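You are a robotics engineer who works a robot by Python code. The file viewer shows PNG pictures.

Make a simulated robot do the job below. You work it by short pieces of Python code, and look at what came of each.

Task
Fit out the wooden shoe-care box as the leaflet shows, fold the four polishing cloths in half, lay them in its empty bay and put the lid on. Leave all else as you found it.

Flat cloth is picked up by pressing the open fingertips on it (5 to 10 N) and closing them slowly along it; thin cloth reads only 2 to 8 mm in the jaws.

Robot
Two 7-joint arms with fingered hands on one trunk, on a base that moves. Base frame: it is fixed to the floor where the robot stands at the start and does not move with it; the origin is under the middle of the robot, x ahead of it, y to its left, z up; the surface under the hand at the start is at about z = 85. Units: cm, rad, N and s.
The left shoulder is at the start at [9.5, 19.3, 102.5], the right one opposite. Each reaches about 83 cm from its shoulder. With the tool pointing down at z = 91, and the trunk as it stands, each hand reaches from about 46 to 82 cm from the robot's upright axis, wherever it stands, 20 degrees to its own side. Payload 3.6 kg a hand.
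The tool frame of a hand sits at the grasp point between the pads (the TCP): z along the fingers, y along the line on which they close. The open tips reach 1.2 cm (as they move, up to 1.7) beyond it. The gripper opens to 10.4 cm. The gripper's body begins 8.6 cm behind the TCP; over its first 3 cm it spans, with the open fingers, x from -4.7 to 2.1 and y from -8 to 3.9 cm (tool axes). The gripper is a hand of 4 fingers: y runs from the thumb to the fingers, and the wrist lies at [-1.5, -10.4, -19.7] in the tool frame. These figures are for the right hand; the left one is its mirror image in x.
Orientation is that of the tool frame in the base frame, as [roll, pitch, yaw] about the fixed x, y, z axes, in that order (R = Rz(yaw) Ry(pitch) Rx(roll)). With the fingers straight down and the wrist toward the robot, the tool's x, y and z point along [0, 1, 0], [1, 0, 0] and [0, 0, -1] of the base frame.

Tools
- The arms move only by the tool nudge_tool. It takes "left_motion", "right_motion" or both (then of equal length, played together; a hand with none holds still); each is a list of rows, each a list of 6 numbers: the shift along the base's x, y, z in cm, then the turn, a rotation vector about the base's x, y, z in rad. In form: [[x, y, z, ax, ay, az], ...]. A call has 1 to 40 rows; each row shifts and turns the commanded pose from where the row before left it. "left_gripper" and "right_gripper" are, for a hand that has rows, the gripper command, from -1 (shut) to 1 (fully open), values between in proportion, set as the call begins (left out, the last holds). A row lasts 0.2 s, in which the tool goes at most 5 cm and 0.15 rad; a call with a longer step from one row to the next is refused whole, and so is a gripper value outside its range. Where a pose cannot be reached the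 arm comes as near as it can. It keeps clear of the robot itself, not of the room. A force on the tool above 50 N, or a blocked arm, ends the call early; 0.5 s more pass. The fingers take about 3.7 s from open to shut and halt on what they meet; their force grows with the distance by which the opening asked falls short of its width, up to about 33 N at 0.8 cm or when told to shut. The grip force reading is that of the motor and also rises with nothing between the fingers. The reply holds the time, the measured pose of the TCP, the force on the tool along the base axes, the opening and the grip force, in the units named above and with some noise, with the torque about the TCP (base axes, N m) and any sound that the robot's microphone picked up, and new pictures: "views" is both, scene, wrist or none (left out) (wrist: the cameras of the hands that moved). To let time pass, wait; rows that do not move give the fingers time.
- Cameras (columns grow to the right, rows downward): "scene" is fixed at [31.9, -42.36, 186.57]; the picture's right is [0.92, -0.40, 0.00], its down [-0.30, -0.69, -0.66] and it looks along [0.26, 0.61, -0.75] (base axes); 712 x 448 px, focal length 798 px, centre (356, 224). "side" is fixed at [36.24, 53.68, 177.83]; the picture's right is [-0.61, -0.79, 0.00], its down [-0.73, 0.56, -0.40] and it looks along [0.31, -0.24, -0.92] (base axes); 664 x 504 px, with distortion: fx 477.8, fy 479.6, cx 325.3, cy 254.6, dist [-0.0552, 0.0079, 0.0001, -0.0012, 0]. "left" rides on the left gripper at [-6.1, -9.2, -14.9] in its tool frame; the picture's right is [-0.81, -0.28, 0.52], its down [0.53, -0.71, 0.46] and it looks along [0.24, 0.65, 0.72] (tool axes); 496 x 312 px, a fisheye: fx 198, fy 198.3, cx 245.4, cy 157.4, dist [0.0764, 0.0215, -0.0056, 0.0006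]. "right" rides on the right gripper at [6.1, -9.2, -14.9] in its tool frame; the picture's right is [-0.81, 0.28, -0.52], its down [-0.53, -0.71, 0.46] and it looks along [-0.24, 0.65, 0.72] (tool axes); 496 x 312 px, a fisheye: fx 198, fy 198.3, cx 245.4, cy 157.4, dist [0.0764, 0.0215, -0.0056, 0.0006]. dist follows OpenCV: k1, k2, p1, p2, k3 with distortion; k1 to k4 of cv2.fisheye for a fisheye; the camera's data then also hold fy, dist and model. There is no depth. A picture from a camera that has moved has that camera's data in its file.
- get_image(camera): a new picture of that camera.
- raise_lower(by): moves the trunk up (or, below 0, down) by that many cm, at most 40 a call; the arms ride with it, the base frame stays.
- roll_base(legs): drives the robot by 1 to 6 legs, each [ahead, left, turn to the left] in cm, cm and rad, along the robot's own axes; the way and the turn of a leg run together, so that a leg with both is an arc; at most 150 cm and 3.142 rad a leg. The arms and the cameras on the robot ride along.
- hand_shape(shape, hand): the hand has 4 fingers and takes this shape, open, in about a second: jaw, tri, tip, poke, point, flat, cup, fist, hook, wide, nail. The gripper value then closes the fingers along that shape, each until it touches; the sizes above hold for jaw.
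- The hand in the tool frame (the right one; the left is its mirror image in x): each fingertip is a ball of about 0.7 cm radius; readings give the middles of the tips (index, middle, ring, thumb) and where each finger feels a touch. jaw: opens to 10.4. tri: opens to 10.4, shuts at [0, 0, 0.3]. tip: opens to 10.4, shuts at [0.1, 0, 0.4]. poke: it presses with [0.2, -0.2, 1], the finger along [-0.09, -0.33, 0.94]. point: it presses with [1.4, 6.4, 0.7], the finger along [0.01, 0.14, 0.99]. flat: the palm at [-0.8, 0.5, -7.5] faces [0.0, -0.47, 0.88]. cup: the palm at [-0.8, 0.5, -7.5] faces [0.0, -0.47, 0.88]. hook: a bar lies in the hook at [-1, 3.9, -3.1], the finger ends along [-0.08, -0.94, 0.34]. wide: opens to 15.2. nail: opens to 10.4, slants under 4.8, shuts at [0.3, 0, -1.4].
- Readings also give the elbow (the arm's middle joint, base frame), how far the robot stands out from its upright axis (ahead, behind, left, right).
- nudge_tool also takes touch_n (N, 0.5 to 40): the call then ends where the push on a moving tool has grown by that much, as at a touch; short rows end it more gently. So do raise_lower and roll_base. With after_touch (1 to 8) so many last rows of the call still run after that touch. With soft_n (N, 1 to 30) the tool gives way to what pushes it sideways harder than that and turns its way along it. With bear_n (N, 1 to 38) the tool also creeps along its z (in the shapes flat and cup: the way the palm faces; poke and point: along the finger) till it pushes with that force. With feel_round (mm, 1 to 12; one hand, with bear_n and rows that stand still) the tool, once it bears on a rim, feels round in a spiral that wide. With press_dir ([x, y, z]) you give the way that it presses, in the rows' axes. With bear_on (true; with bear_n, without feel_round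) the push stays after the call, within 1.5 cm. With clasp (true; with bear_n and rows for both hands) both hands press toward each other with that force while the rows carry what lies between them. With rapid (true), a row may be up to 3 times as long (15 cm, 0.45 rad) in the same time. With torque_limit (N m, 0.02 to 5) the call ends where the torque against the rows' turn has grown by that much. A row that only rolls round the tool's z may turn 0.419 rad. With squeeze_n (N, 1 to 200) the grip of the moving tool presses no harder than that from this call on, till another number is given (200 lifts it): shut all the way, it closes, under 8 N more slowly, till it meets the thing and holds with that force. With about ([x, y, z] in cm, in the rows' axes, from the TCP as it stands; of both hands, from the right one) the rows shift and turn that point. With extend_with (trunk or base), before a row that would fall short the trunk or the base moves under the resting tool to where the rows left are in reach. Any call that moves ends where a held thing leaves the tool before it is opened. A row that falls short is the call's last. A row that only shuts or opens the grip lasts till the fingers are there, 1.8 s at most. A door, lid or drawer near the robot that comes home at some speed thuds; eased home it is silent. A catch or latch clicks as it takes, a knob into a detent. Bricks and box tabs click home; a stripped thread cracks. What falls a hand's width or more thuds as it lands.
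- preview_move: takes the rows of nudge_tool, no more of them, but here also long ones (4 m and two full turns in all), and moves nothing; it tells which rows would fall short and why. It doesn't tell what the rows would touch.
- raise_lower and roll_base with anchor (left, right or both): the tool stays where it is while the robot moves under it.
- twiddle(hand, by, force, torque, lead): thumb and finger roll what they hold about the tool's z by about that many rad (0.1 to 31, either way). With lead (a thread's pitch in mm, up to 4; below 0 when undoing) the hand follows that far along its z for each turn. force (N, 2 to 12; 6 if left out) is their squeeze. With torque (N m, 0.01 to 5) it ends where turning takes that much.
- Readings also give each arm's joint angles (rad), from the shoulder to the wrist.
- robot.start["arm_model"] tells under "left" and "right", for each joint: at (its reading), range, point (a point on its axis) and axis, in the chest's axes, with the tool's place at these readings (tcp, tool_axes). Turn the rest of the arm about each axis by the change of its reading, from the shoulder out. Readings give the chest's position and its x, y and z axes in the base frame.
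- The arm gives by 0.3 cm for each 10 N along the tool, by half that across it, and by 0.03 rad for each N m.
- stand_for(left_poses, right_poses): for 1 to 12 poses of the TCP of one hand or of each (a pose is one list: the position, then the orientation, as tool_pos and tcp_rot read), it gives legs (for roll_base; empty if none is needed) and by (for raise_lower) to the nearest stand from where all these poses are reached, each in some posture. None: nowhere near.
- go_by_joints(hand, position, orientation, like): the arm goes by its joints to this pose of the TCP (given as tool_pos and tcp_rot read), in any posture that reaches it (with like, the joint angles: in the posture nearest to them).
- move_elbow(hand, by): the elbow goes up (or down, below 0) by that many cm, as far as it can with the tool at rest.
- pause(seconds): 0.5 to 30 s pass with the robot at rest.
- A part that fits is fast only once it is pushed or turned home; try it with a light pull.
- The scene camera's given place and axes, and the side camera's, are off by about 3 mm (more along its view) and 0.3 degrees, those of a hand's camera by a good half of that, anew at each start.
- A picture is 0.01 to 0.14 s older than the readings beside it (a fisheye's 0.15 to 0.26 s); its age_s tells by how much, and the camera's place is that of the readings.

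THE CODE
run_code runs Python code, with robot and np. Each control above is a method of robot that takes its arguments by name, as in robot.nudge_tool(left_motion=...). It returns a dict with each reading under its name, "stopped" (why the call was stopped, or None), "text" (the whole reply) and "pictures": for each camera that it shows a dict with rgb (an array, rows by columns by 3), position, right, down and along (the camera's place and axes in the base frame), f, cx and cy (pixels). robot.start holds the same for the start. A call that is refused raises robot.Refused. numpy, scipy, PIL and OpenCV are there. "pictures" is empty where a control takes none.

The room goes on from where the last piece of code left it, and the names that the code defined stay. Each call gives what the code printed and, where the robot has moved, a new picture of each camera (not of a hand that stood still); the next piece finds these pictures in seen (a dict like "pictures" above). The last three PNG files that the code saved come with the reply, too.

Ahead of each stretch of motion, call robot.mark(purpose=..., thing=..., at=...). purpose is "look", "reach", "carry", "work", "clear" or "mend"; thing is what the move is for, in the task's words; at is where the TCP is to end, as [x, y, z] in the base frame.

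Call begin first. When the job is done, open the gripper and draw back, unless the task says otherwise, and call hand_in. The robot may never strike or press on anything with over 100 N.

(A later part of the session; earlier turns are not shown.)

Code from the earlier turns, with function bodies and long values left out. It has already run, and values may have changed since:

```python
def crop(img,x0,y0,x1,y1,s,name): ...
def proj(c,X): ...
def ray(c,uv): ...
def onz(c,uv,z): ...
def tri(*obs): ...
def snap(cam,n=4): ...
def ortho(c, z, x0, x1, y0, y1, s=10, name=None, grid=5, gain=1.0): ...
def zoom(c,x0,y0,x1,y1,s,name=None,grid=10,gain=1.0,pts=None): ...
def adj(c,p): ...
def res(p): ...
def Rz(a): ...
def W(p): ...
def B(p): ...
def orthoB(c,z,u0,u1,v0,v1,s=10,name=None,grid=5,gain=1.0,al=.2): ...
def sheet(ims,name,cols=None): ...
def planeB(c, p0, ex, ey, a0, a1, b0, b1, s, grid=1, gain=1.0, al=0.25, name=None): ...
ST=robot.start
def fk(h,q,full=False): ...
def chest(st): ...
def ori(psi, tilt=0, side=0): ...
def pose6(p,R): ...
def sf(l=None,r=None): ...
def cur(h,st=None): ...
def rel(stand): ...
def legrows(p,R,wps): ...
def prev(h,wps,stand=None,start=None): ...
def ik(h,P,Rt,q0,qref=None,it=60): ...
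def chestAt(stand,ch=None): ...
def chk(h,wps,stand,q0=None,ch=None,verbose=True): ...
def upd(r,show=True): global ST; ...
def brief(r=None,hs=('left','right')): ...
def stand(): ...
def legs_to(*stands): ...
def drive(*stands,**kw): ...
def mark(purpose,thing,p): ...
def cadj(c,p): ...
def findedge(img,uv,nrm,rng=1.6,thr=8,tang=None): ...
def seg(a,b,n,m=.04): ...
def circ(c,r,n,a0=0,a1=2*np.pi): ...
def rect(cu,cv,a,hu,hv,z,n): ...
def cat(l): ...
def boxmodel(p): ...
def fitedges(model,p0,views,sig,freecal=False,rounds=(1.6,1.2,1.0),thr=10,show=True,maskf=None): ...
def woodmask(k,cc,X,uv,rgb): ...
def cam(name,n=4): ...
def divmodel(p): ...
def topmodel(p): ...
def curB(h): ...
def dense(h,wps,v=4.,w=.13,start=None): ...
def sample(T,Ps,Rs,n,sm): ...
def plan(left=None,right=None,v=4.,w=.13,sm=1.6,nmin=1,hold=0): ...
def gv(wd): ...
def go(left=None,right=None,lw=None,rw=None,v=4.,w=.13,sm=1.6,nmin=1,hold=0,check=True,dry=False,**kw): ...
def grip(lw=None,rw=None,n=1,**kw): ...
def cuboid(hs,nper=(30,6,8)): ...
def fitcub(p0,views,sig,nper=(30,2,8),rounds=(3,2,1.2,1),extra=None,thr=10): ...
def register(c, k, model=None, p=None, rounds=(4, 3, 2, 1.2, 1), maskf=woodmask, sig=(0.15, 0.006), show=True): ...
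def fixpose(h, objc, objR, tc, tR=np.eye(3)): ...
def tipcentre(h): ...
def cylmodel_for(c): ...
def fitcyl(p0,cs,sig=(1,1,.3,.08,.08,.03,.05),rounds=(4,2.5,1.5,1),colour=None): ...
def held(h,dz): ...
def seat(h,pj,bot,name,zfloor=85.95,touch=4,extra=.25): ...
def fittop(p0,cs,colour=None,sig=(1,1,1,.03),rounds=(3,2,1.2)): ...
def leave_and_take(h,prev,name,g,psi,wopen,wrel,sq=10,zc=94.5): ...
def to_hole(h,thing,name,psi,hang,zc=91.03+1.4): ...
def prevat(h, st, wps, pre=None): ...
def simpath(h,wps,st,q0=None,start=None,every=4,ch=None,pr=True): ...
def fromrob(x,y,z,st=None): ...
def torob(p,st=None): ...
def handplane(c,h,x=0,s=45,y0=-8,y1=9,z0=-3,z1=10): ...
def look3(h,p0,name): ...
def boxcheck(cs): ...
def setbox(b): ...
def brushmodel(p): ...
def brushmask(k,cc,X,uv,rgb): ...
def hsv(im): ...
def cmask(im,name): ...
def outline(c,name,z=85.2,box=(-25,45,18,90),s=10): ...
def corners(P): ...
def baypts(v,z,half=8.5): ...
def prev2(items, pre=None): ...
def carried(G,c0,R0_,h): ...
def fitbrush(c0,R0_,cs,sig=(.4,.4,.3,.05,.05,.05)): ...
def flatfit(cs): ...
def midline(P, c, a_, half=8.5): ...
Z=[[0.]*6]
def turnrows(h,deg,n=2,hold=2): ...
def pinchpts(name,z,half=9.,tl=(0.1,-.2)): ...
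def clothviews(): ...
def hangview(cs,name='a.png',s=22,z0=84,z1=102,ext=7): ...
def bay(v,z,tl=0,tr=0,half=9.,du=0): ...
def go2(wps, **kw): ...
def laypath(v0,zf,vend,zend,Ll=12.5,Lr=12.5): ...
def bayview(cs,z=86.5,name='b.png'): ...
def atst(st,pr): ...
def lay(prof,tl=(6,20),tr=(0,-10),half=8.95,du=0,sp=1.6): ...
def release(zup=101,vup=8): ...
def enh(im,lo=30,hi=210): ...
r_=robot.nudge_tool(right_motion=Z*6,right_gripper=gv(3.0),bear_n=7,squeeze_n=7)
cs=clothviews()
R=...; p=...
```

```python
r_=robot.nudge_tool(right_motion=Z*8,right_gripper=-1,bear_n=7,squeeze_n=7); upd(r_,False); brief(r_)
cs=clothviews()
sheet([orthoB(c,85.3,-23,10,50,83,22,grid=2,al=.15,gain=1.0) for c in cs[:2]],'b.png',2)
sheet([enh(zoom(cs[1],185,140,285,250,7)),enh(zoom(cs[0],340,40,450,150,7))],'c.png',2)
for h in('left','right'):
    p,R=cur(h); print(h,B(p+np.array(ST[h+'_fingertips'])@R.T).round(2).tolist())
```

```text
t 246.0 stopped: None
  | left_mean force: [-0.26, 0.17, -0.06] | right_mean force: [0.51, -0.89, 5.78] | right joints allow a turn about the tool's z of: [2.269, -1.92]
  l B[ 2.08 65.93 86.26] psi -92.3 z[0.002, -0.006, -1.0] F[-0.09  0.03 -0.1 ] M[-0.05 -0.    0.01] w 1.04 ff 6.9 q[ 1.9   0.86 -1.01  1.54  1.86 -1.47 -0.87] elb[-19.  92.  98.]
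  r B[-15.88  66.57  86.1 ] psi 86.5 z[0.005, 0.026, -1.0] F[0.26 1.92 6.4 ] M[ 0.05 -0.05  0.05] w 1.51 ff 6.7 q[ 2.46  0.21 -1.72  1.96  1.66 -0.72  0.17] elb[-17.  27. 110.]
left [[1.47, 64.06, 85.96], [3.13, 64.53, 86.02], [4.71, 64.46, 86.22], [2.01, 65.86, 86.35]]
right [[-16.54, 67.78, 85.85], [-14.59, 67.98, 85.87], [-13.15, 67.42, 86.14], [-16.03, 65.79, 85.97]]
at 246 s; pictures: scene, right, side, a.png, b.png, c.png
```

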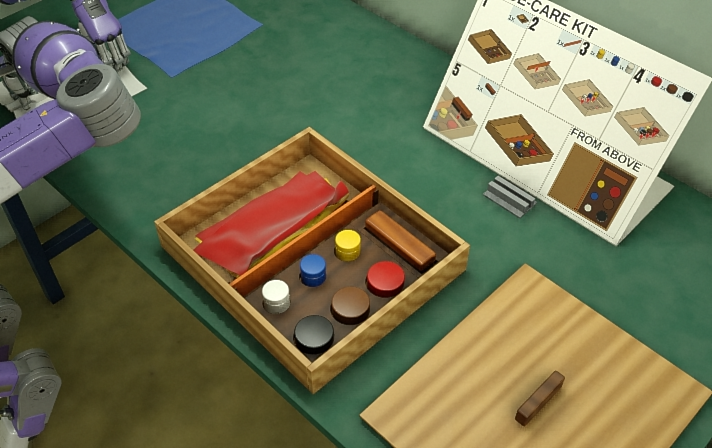

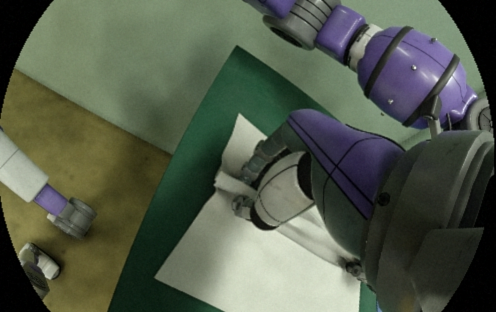

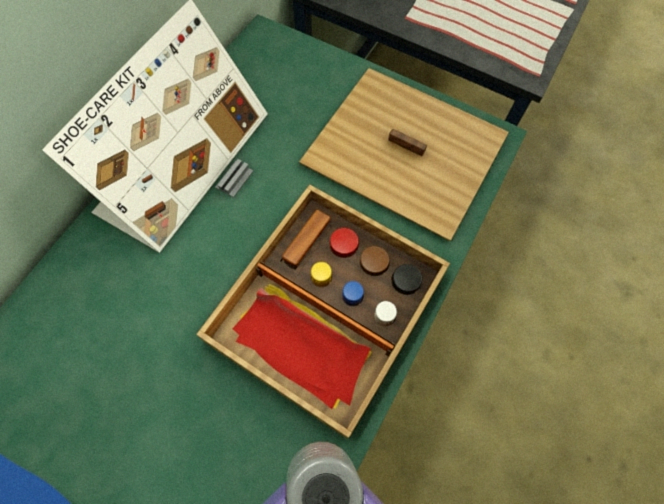

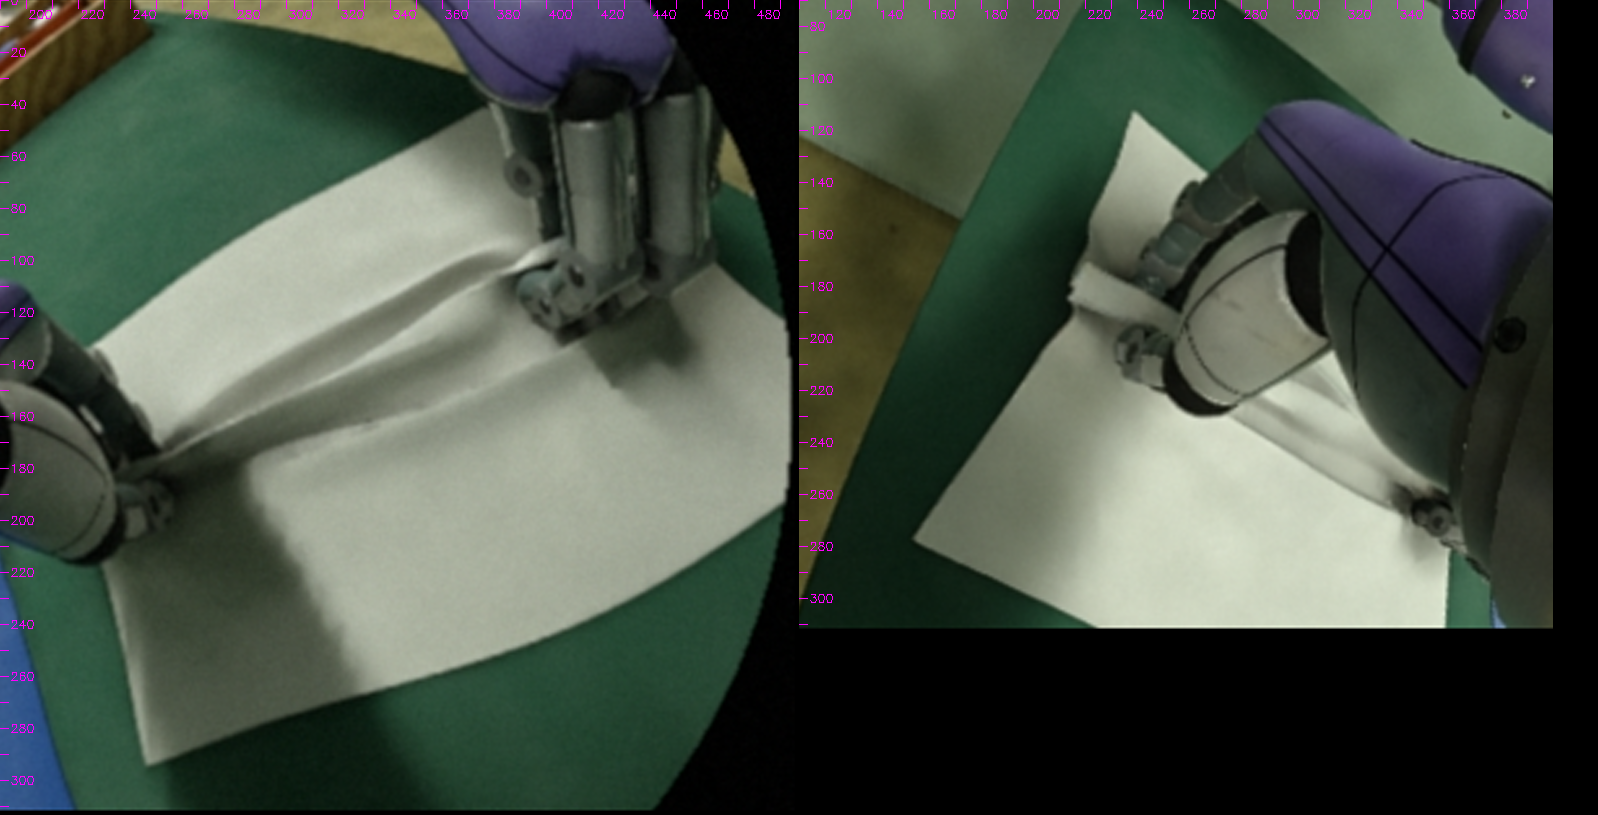

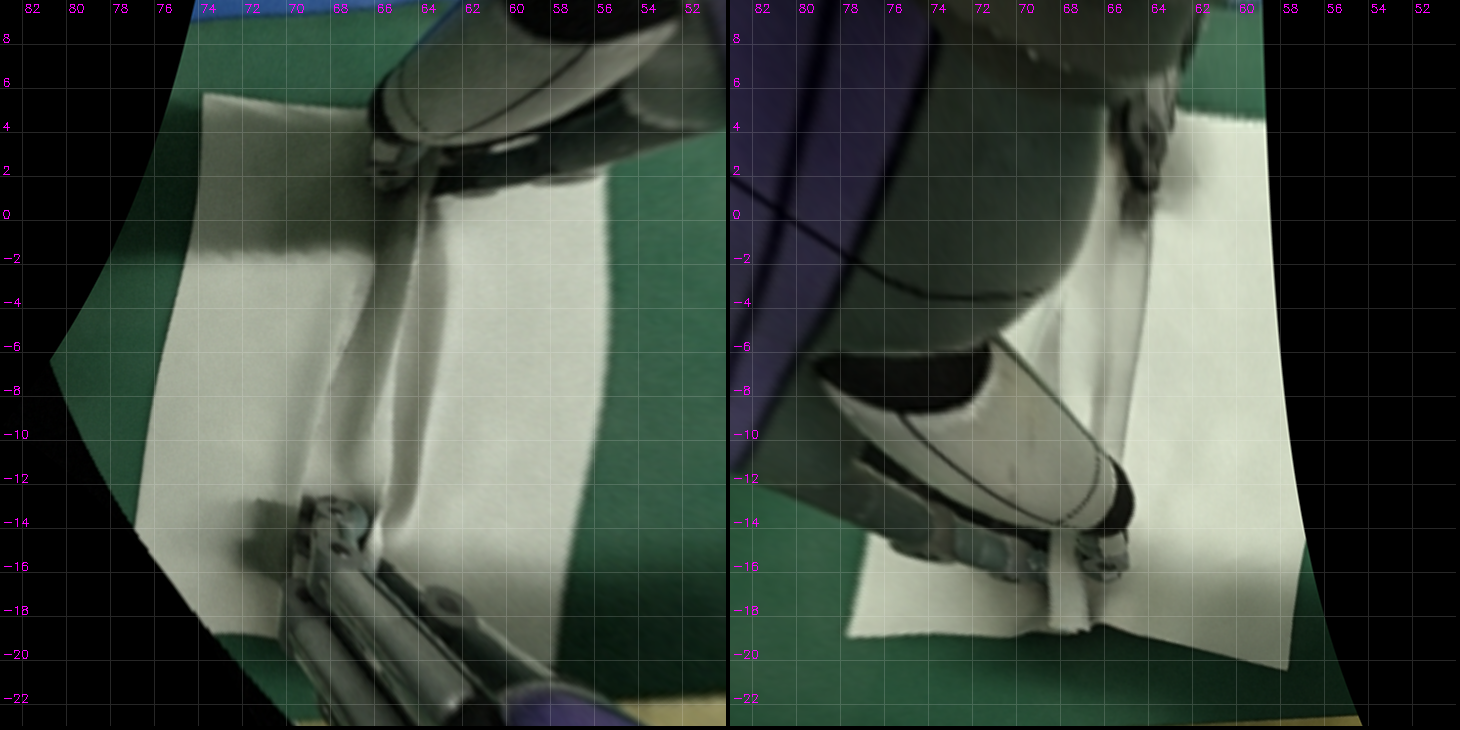

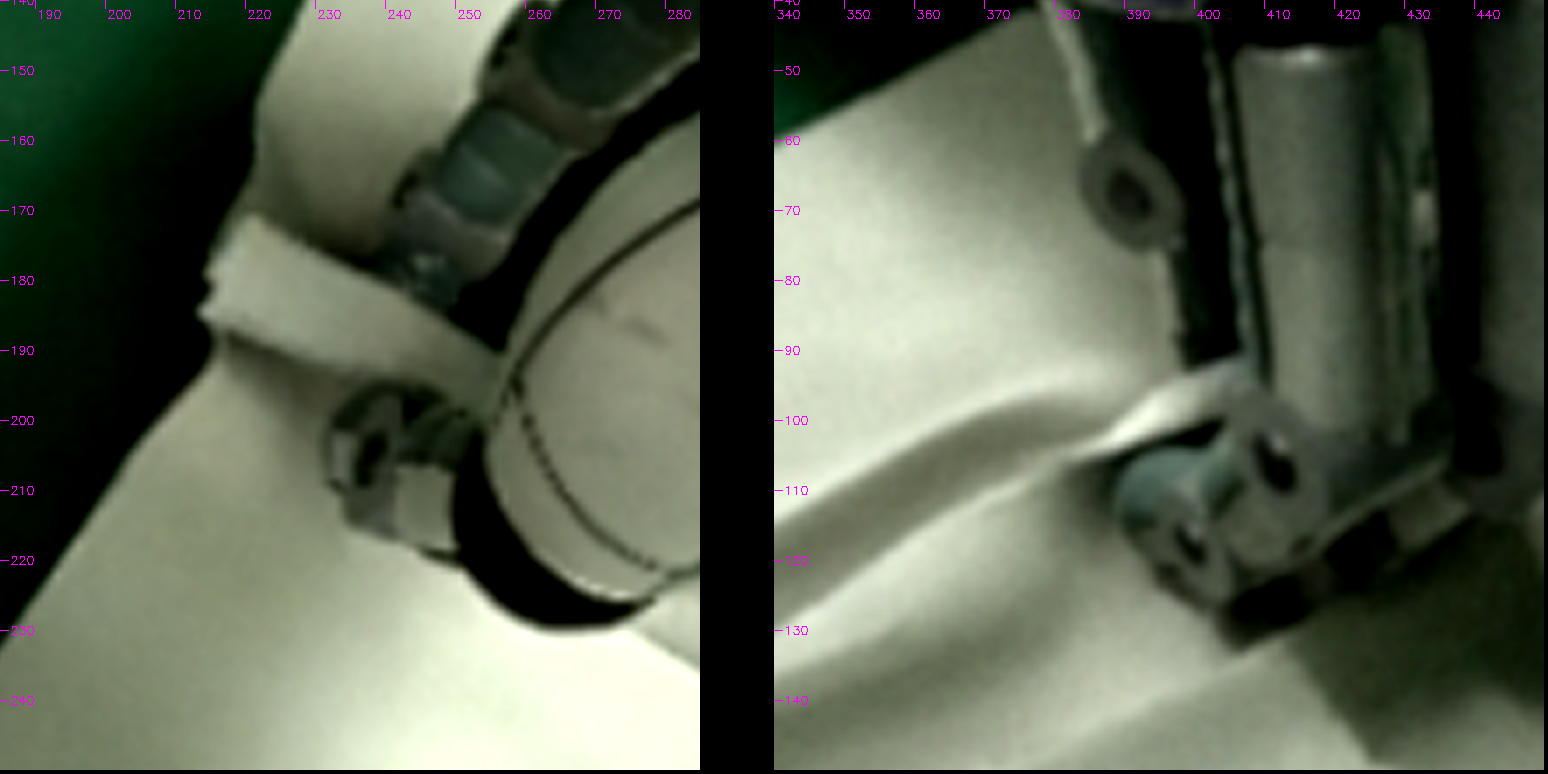

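```python
pl,Rl=curB('left'); pr,Rr=curB('right')
l1=(pl+[0,0,2],Rl); r1=(pr+[0,0,2.1],Rr)
l2=(np.r_[pl[:2]+[0,0.0],100.],ori(-92.4,5)); r2=(np.r_[pr[:2]+[0,-0.4],100.],ori(87.6,0))
mark('work','white polishing cloth',l2[0])
go2([(l1,r1,.5),(l2,r2,2.0)],lw=0,rw=0,squeeze_n=9)
cs=clothviews(); hangview(cs,'b.png')
print(ST['left_fingertips'],ST['right_fingertips'])
```

```text
t 248.9 stopped: None
  | left joints allow a turn about the tool's z of: [0.873, -3.84] | right joints allow a turn about the tool's z of: [0.873, -1.92]
  l B[ 2.07 65.92 99.96] psi -92.3 z[-0.005, -0.083, -0.997] F[-0.16 -0.16 -0.4 ] M[-0.01 -0.02  0.01] w 1.04 ff 8.6 q[ 2.16  0.79 -0.93  1.38  2.   -1.68 -0.77] elb[-17.  90. 103.]
  r B[-15.89  66.07  99.69] psi 87.6 z[-0.009, -0.005, -1.0] F[ 0.09 -0.35  0.3 ] M[0.02 0.   0.01] w 0.86 ff 9.0 q[ 2.63  0.21 -1.47  1.79  2.02 -1.02  0.01] elb[-18.  27. 116.]
[[-0.6, 1.78, 0.33], [1.11, 1.35, 0.25], [2.69, 1.36, 0.05], [-0.13, 0.23, 0.03]] [[0.47, 0.91, 0.32], [-1.08, 0.78, 0.19], [-2.66, 0.63, -0.03], [0.02, -0.49, 0.1]]
at 249 s; pictures: scene, right, left, side, a.png, b.png
```

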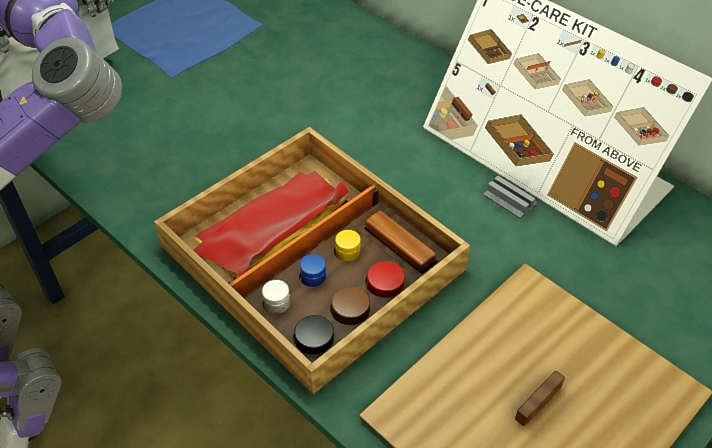

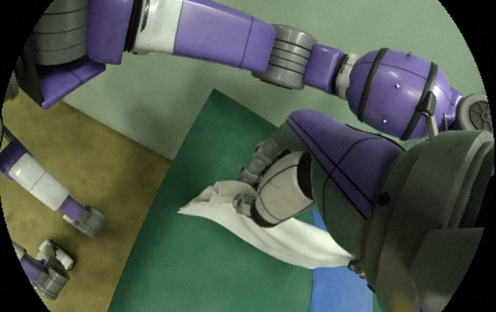

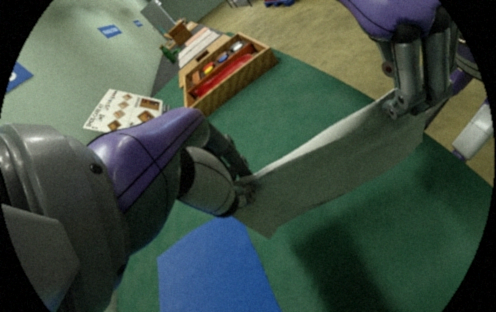

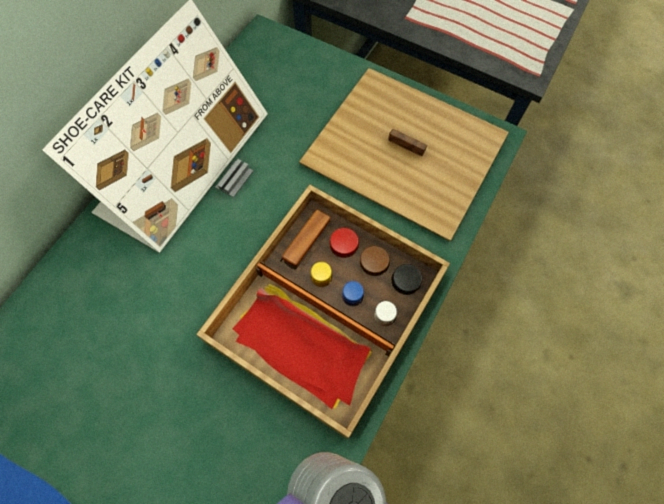

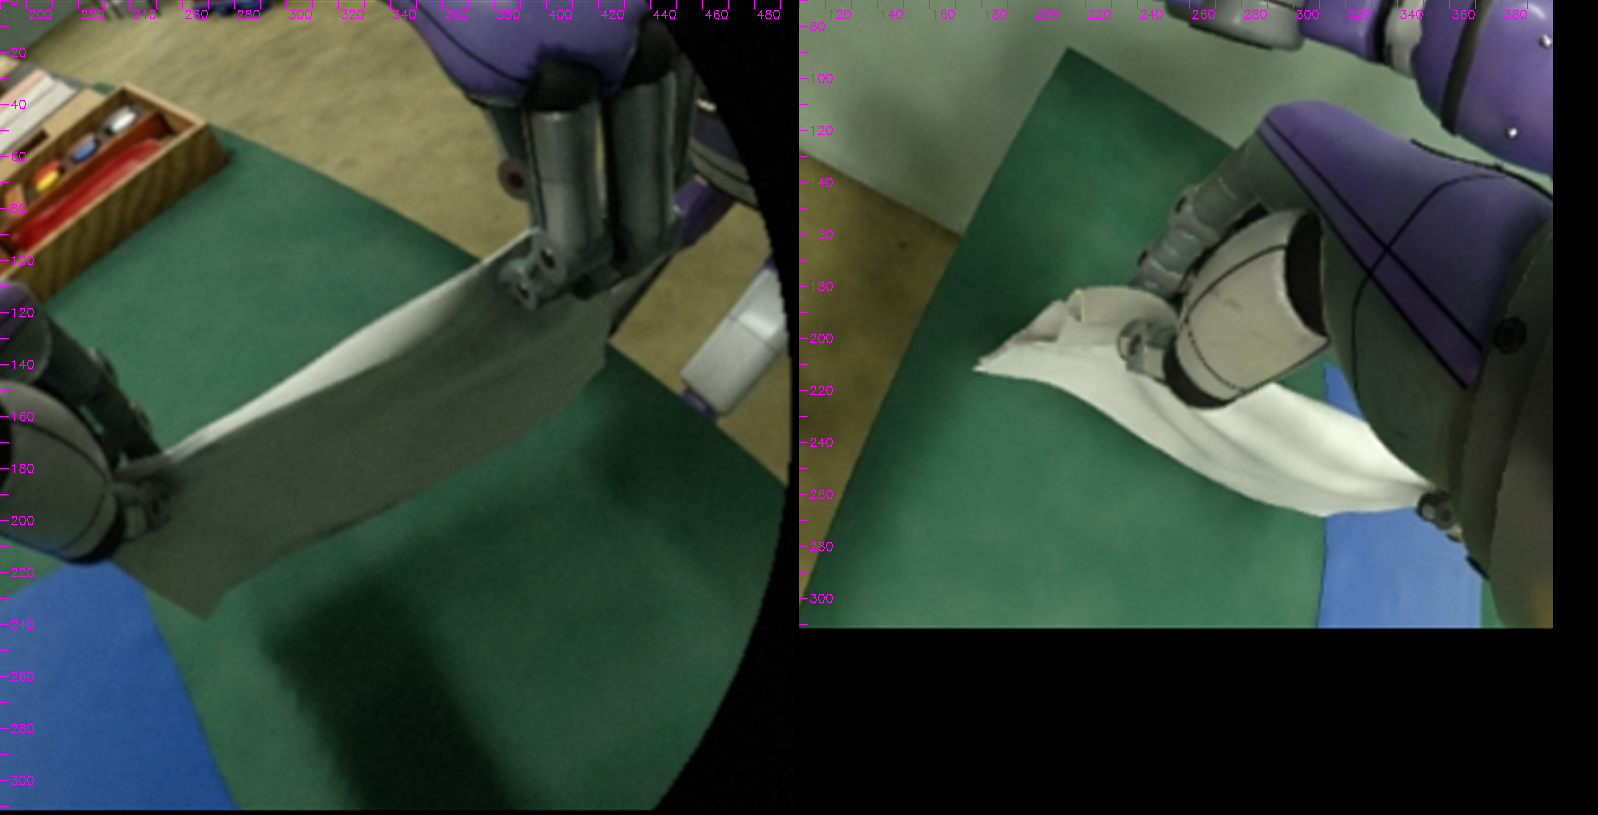

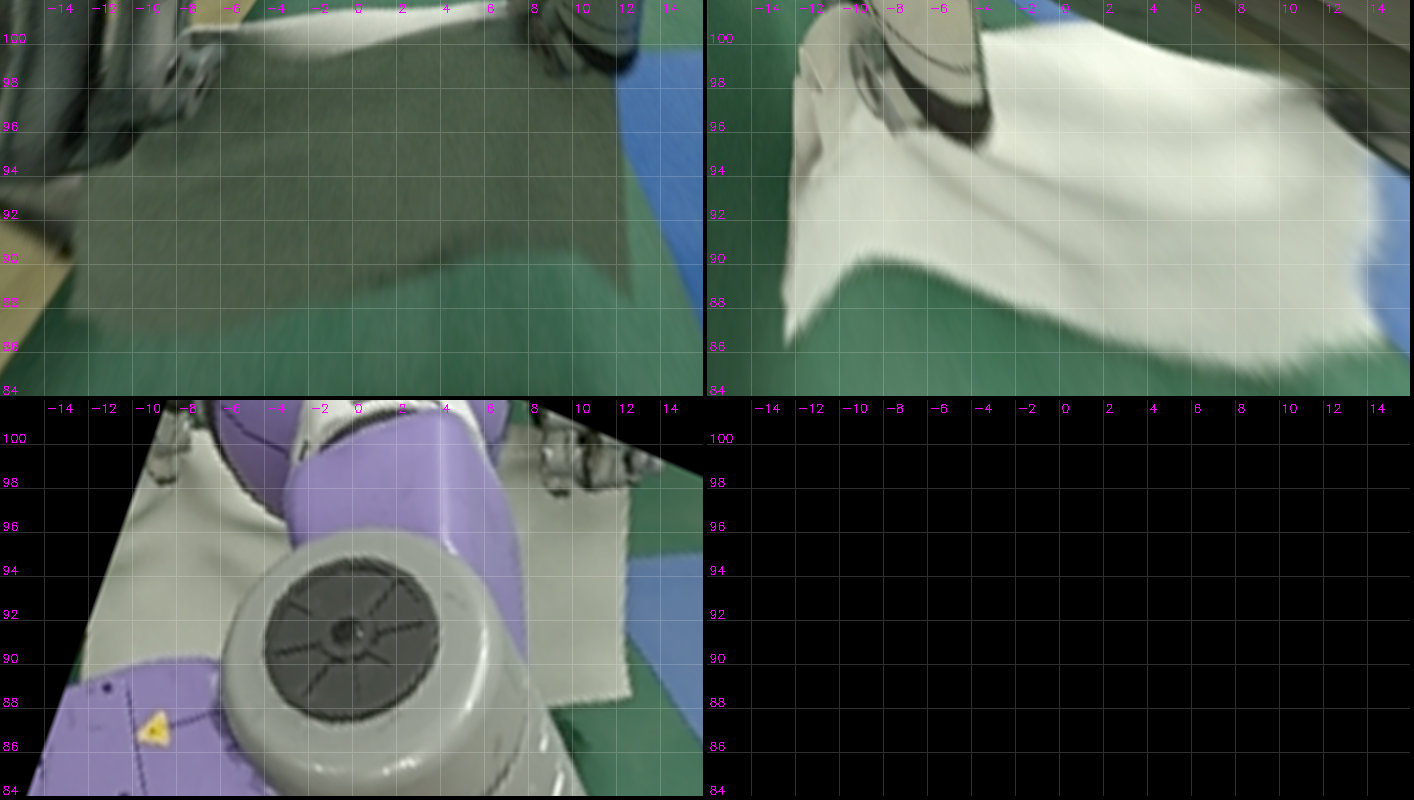

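```python
st=(-53,18.5,-8.4)
l,r=bay(17.0,104,6,0,half=8.98); r=(r[0]+[0,-1.0,0],r[1])
lt,rt=atst(st,l),atst(st,r); print(lt[0],rt[0])
mark('carry','white polishing cloth',l[0])
go2([(lt,rt,3.0)],sm=2.5)
drive(st)
cs=clothviews(); hangview(cs,'b.png',z0=89,z1=108)
```

```text
[  8.26  55.41 104.  ] [ -9.62  53.36 104.  ]
t 251.4 stopped: None
  | left joints allow a turn about the tool's z of: [0.349, -2.967] | right joints allow a turn about the tool's z of: [2.618, -1.396]
  l B[  8.3   55.42 104.02] psi -86.9 z[0.004, -0.106, -0.994] F[-0.44 -0.05 -0.2 ] M[-0.   -0.04  0.03] w 1.04 ff 8.8 q[ 2.32  0.42 -0.98  0.98  1.85 -1.62 -0.73] elb[-13.  79. 108.]
  r B[ -9.62  53.33 103.94] psi 93.2 z[0.005, 0.004, -1.0] F[ 0.22 -0.29  0.6 ] M[-0.02  0.02  0.  ] w 0.86 ff 9.1 q[ 2.56  0.48 -1.35  1.66  2.2  -1.31 -0.44] elb[-20.  19. 113.]
t 255.0 stopped: None
  l B[  9.61  17.86 104.03] psi -89.9 z[0.0, -0.104, -0.995] F[-0.19 -0.25 -0.2 ] M[-0.   -0.03  0.02] w 1.04 ff 9.1 q[ 2.32  0.42 -0.98  0.98  1.85 -1.62 -0.73] elb[-10.  43. 108.]
  r B[ -8.38  16.72 103.91] psi 90.2 z[0.005, 0.004, -1.0] F[-0.29 -0.22  0.4 ] M[-0.01 -0.05 -0.01] w 0.86 ff 9.1 q[ 2.56  0.48 -1.36  1.66  2.2  -1.31 -0.43] elb[-21. -17. 113.]
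  stand [-52.29  19.42  -8.48] chest [9.95, 37.79, 103.95] [67.0, 29.0, 37.0, 38.0]
at 256 s; pictures: scene, right, left, side, a.png, b.png
```

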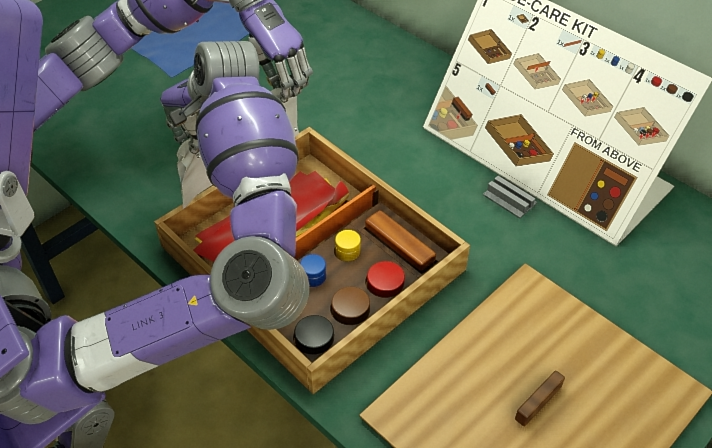

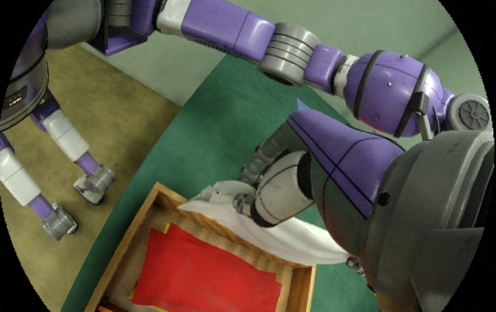

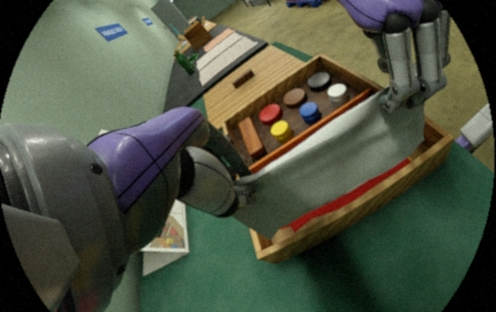

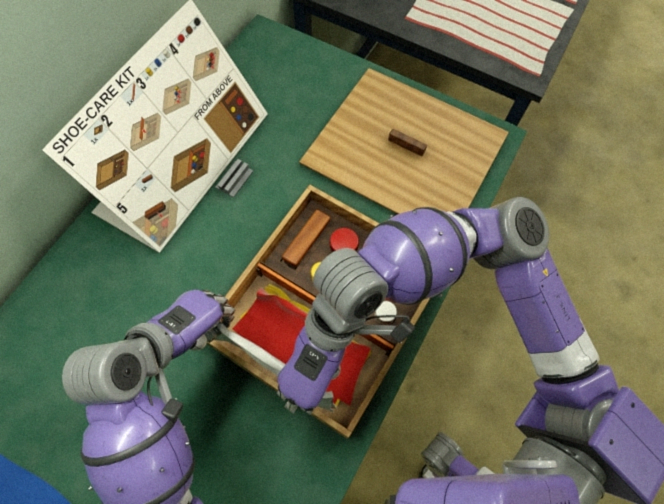

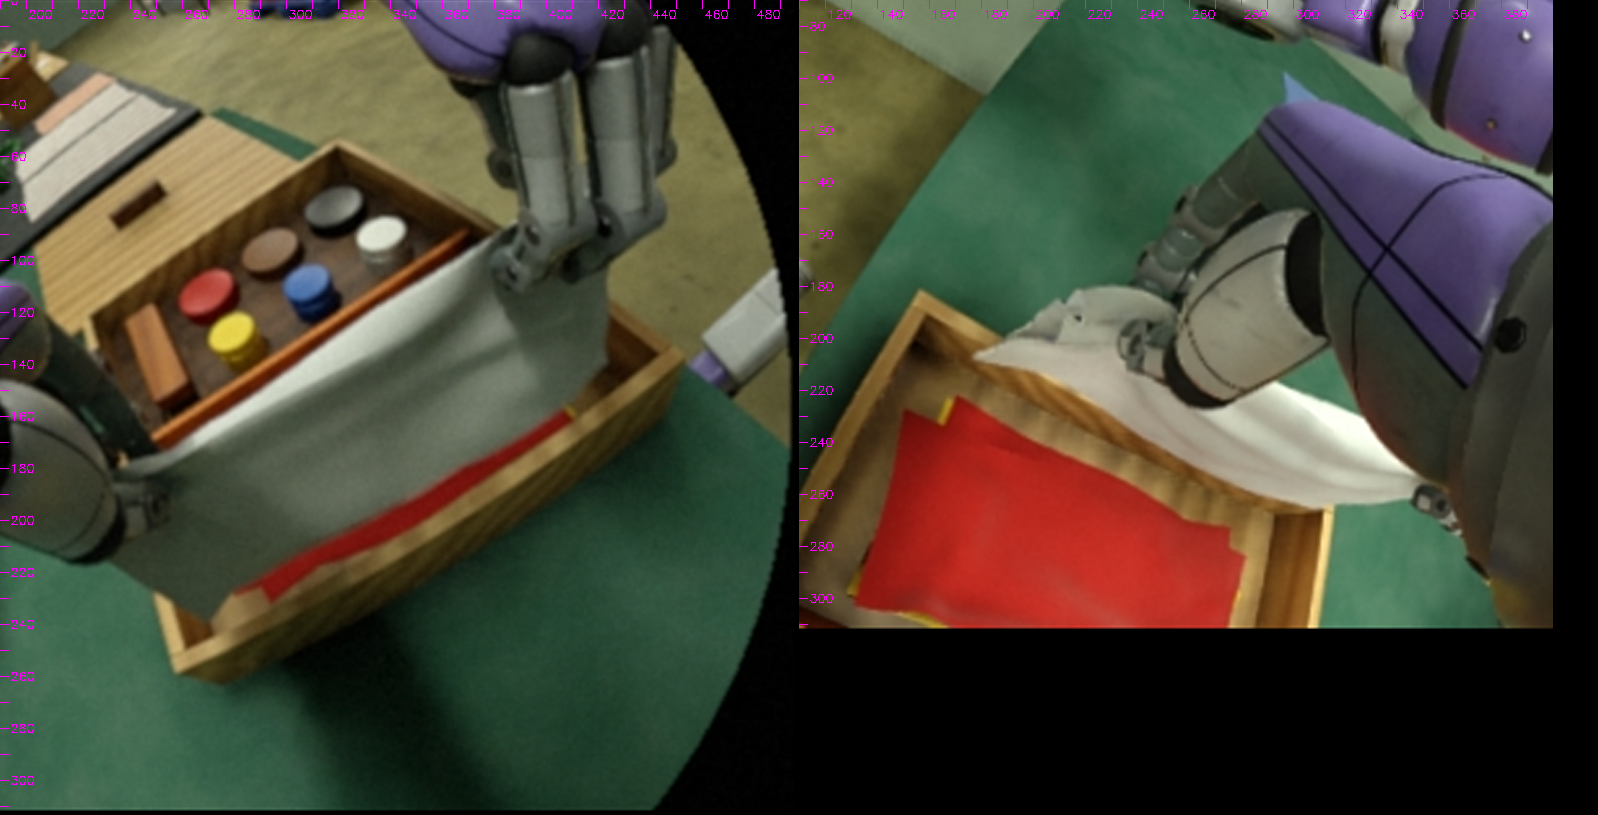

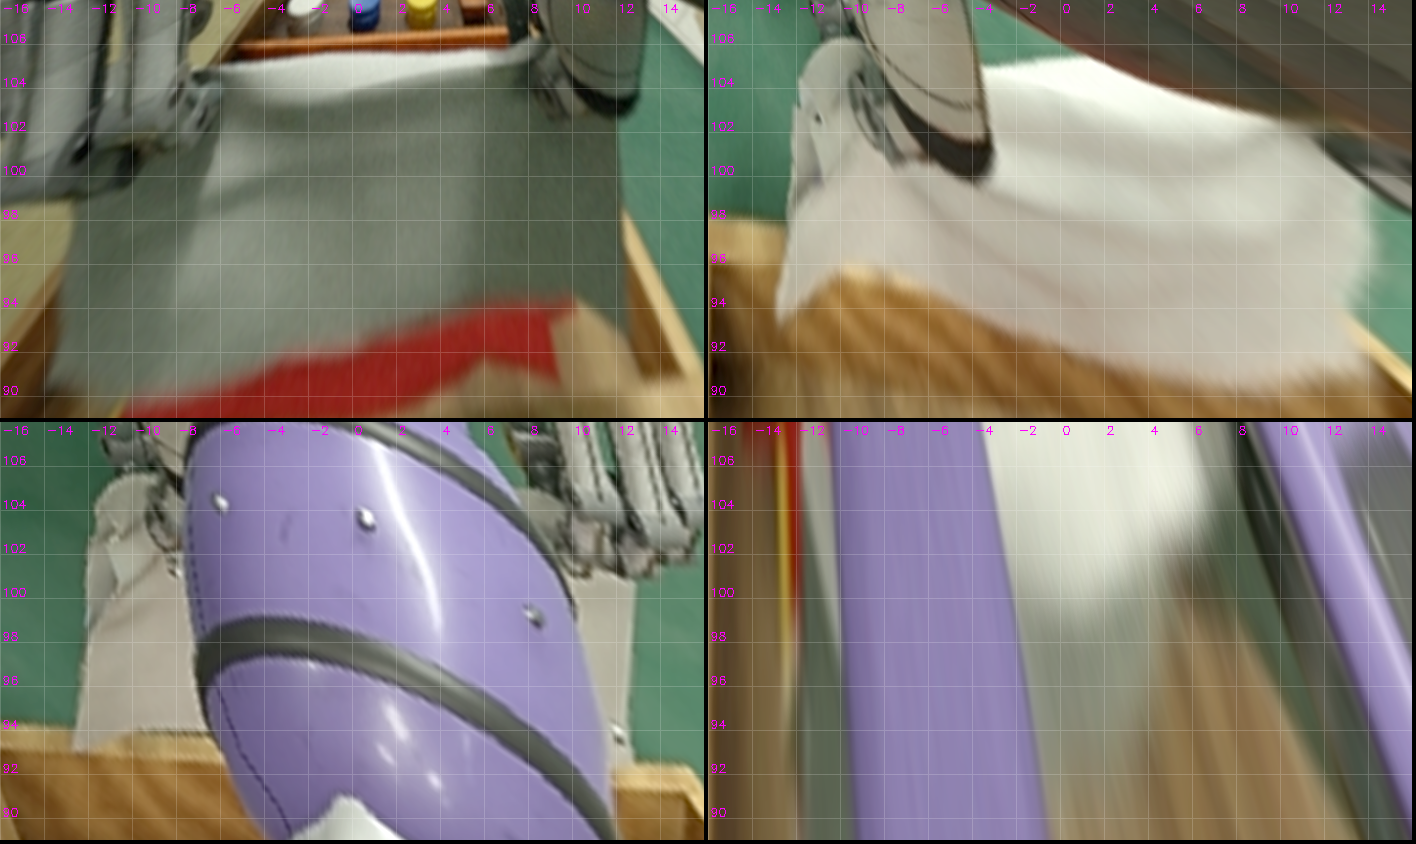

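```python
def lay(prof,tl=(6,-10),tr=(0,18),half=8.98,du=0,sp=1.6,ol=0,orr=0):
    out=[]; n=len(prof)
    for i,(v,z) in enumerate(prof):
        s_=max(0,(i-1)/(n-2)); a=tl[0]+(tl[1]-tl[0])*s_; b=tr[0]+(tr[1]-tr[0])*s_
        out.append((bay(v-.25+ol,z,a,b,half=half,du=du)[0],bay(v-.25+orr,z,a,b,half=half,du=du)[1],sp))
    return out
prof=[(16.7,99.5),(17.2,96.8),(15.3,95.8),(13.0,94.7),(10.8,93.3),(8.8,91.8),(7.2,90.4),(6.0,89.4)]
wp=lay(prof,ol=0.85,orr=-0.2)
chk('left',[x[0] for x in wp[1::2]],stand()); chk('right',[x[1] for x in wp[1::2]],stand())
go2(wp,w=.1,dry=True)
```

```text
[ 9.25 18.12 96.8 ] q [ 2.15  0.52 -1.    1.2   1.82 -1.5  -0.7 ] err 0.0 elbow [-10.  46. 103.]
[ 9.28 13.92 94.7 ] q [ 2.18  0.39 -1.07  1.13  1.75 -1.49 -0.66] err 0.0 elbow [ -9.  42. 103.]
[ 9.31  9.72 91.8 ] q [ 2.19  0.25 -1.15  1.03  1.68 -1.47 -0.64] err 0.0 elbow [ -9.  38. 103.]
[ 9.34  6.92 89.4 ] q [ 2.21  0.12 -1.21  0.89  1.63 -1.47 -0.65] err 0.0 elbow [ -9.  34. 103.]
[-8.7  16.92 96.8 ] q [ 2.45  0.53 -1.42  1.8   2.1  -1.19 -0.44] err 0.0 elbow [-21. -18. 110.]
[-8.67 12.72 94.7 ] q [ 2.34  0.7  -1.39  1.87  2.14 -1.15 -0.57] err 0.0 elbow [-24. -23. 106.]
[-8.64  8.52 91.8 ] q [ 2.2   0.86 -1.35  1.9   2.2  -1.11 -0.76] err 0.0 elbow [-27. -26. 103.]
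[-8.61  5.72 89.4 ] q [ 2.07  0.96 -1.32  1.88  2.28 -1.09 -0.95] err 0.0 elbow [-30. -28. 101.]
PREVIEW 15 rows: every row is in reach
at 256 s; pictures: scene, side
```

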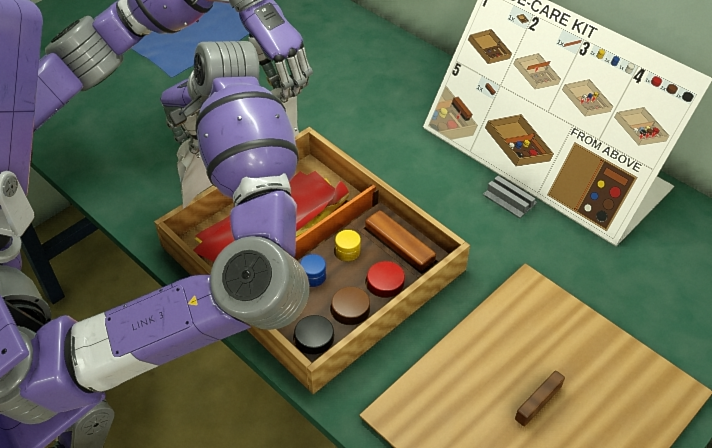

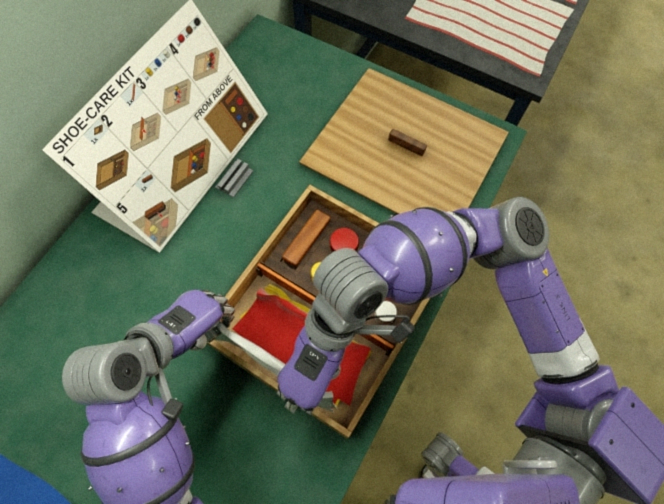

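```python
wp=lay(prof,tl=(6,-6),ol=0.85,orr=-0.2)
mark('work','white polishing cloth',wp[-1][0][0])
go2(wp,w=.1)
cs=clothviews(); bayview([cs[0],cs[1],cs[3]],87,'b.png')
```

```text
t 259.2 stopped: None
  | left joints allow a turn about the tool's z of: [0.349, -2.618] | right joints allow a turn about the tool's z of: [4.014, -2.443]
  l B[ 9.36  6.99 89.39] psi -89.4 z[0.001, 0.097, -0.995] F[-0.66  0.23 -0.3 ] M[-0.05 -0.08  0.05] w 1.04 ff 8.9 q[ 2.17  0.17 -1.16  0.95  1.63 -1.44 -0.66] elb[ -9.  35. 102.]
  r B[-8.66  5.84 89.39] psi 90.3 z[-0.004, 0.312, -0.95] F[ 0.5  -0.07  0.3 ] M[-0.02  0.04  0.07] w 0.86 ff 9.4 q[ 2.06  0.96 -1.31  1.89  2.27 -1.09 -0.94] elb[-30. -28. 100.]
at 259 s; pictures: scene, right, left, side, a.png, b.png
```

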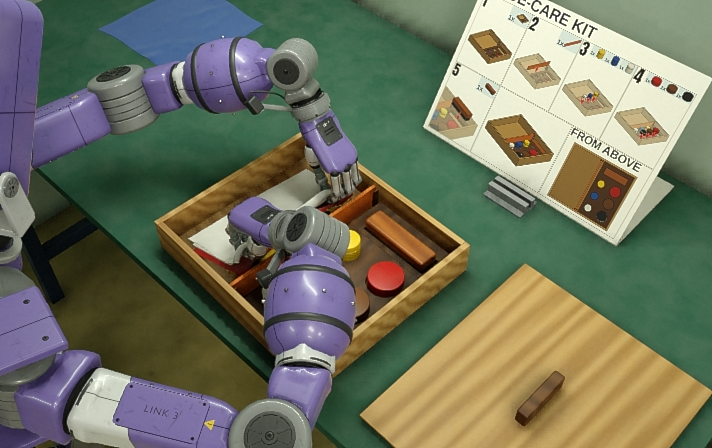

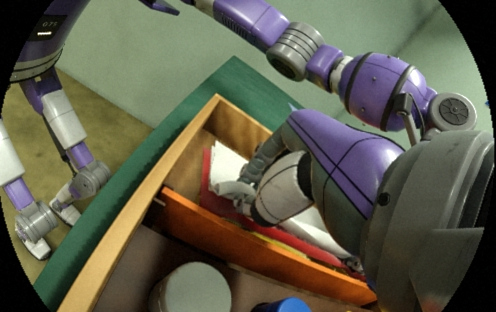

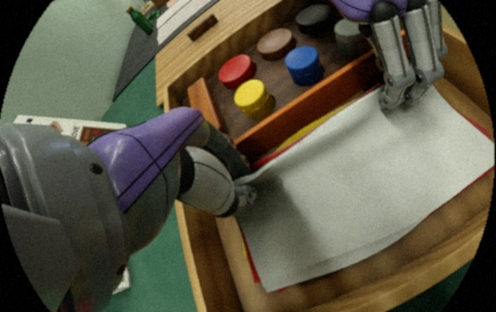

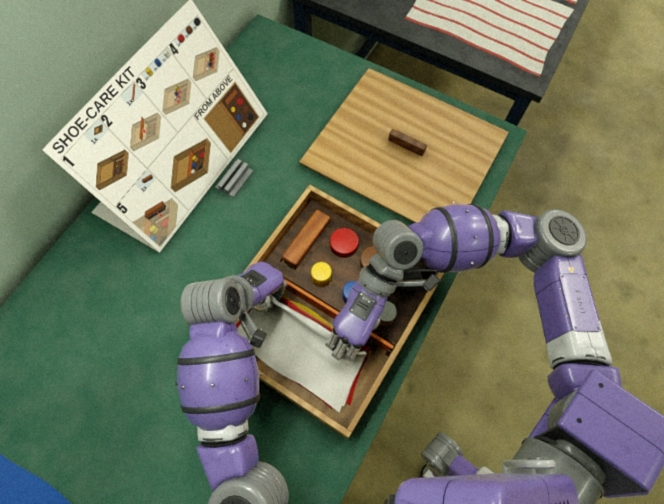

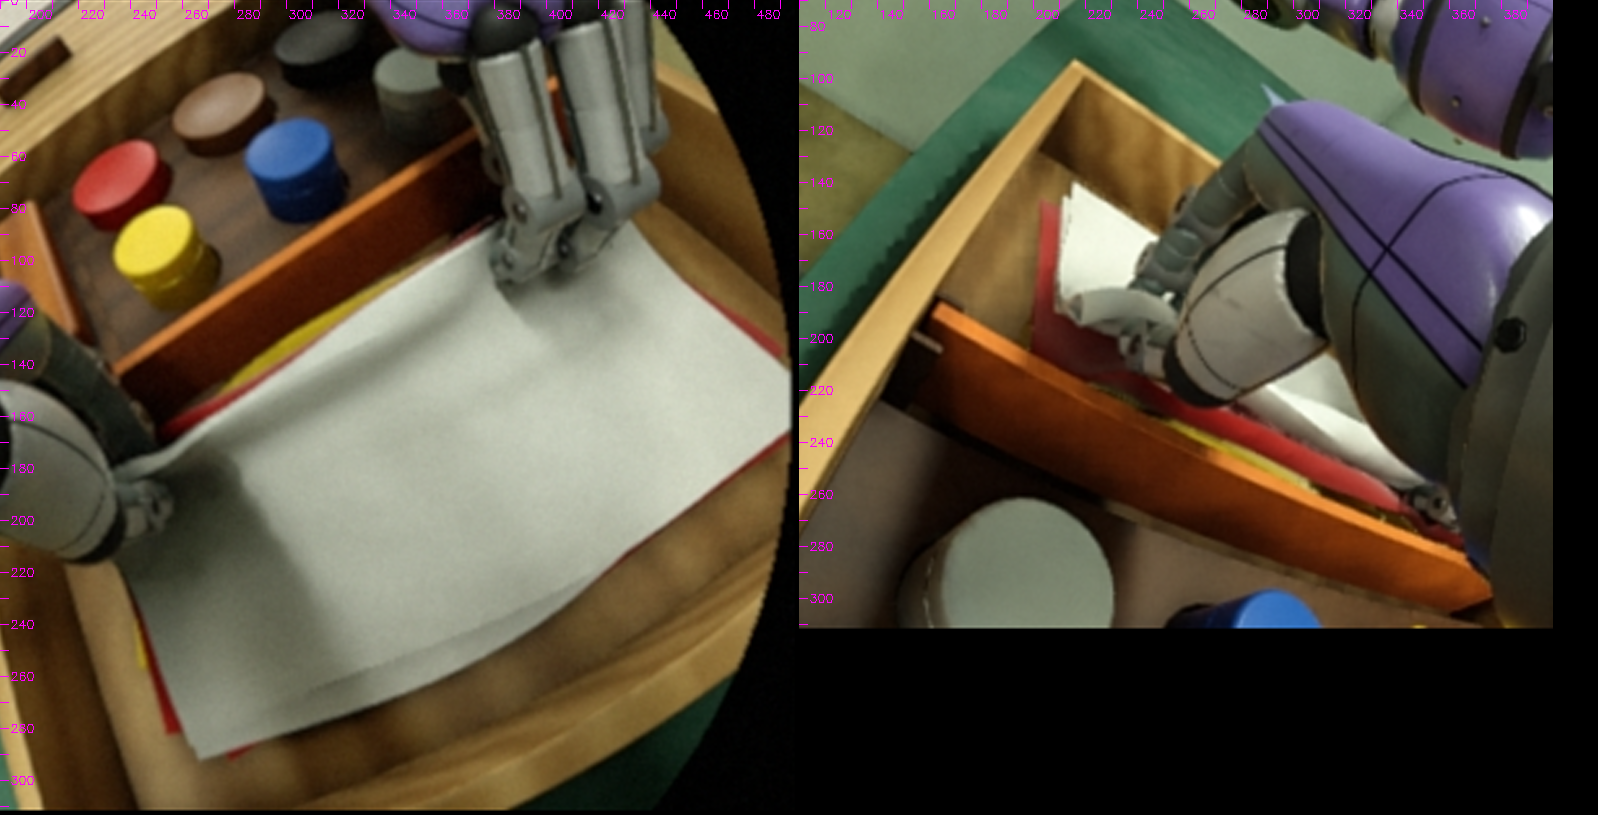

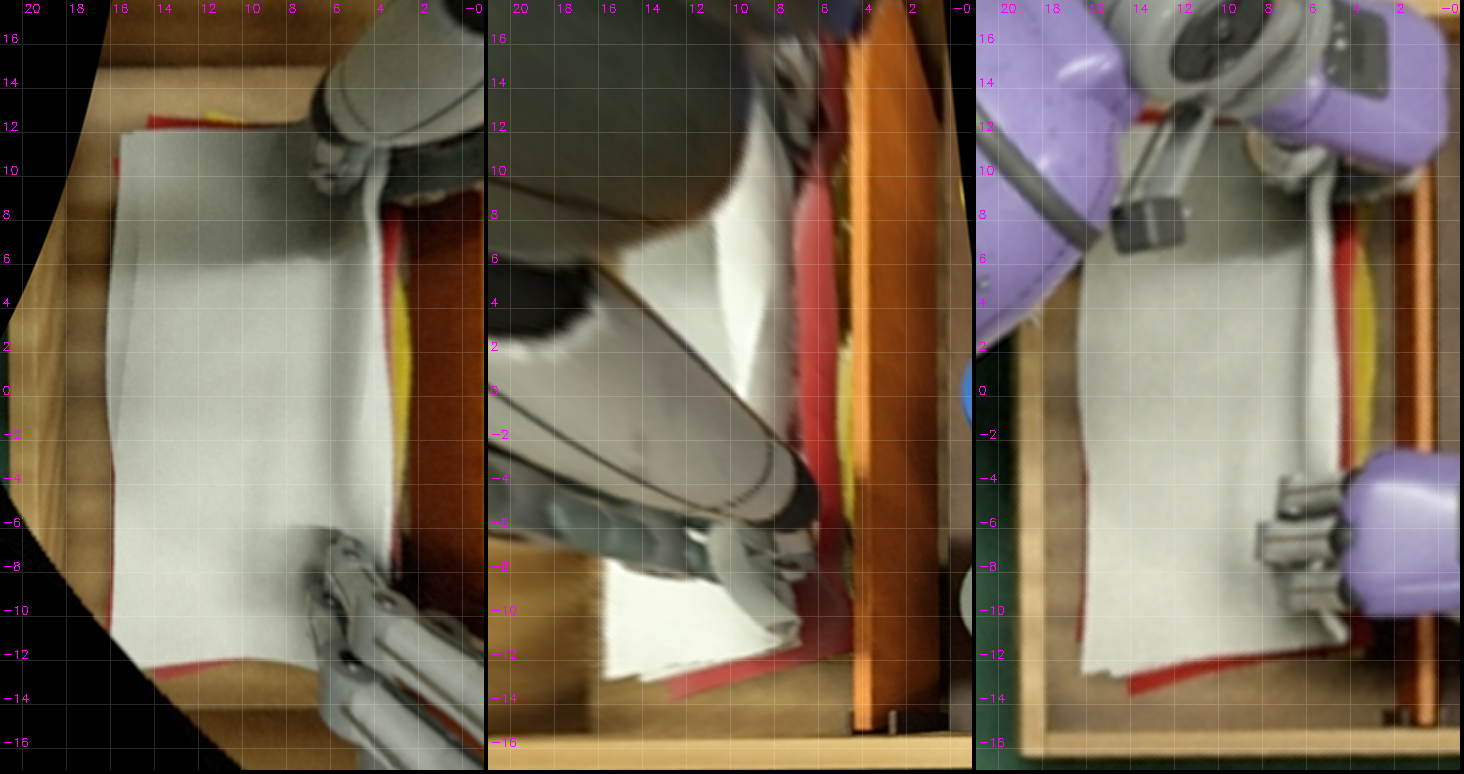

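```python
def release(zup=101,vup=8,dv=0):
    pl,Rl=curB('left'); pr,Rr=curB('right')
    l1=(pl+[0,0.15,0.3],Rl); r1=(pr+[0,0.0,0.3],Rr)
    l2=(pl+[0,-dv,3.5],Rl); r2=(pr+[0,-dv,3.5],Rr)
    l3,r3=bay(vup,zup,3,0)
    go2([(l1,r1,0.1),(l2,r2,1.2),(l3,r3,3.5)],lw=2.4,rw=2.3,w=.1)
mark('clear','white polishing cloth',bay(8,101)[0][0])
release(dv=0.8)
cs=clothviews(); bayview([cs[0],cs[1],cs[3]],87,'b.png')
```

```text
t 262.6 stopped: None
  | left joints allow a turn about the tool's z of: [0.175, -2.443] | right joints allow a turn about the tool's z of: [3.142, -1.745]
  l B[  9.33   8.39 101.02] psi -89.5 z[-0.003, -0.042, -0.999] F[ 0.   0.  -0.1] M[0. 0. 0.] w 2.29 ff 0.1 q[ 2.32  0.19 -1.05  0.87  1.76 -1.53 -0.68] elb[-10.  36. 108.]
  r B[ -8.66   8.11 101.03] psi 90.5 z[0.002, -0.004, -1.0] F[-0.03 -0.09  0.4 ] M[-0.01 -0.02  0.01] w 2.24 ff 0.0 q[ 2.48  0.71 -1.35  1.75  2.21 -1.38 -0.58] elb[-24. -23. 110.]
at 263 s; pictures: scene, right, left, side, a.png, b.png
```

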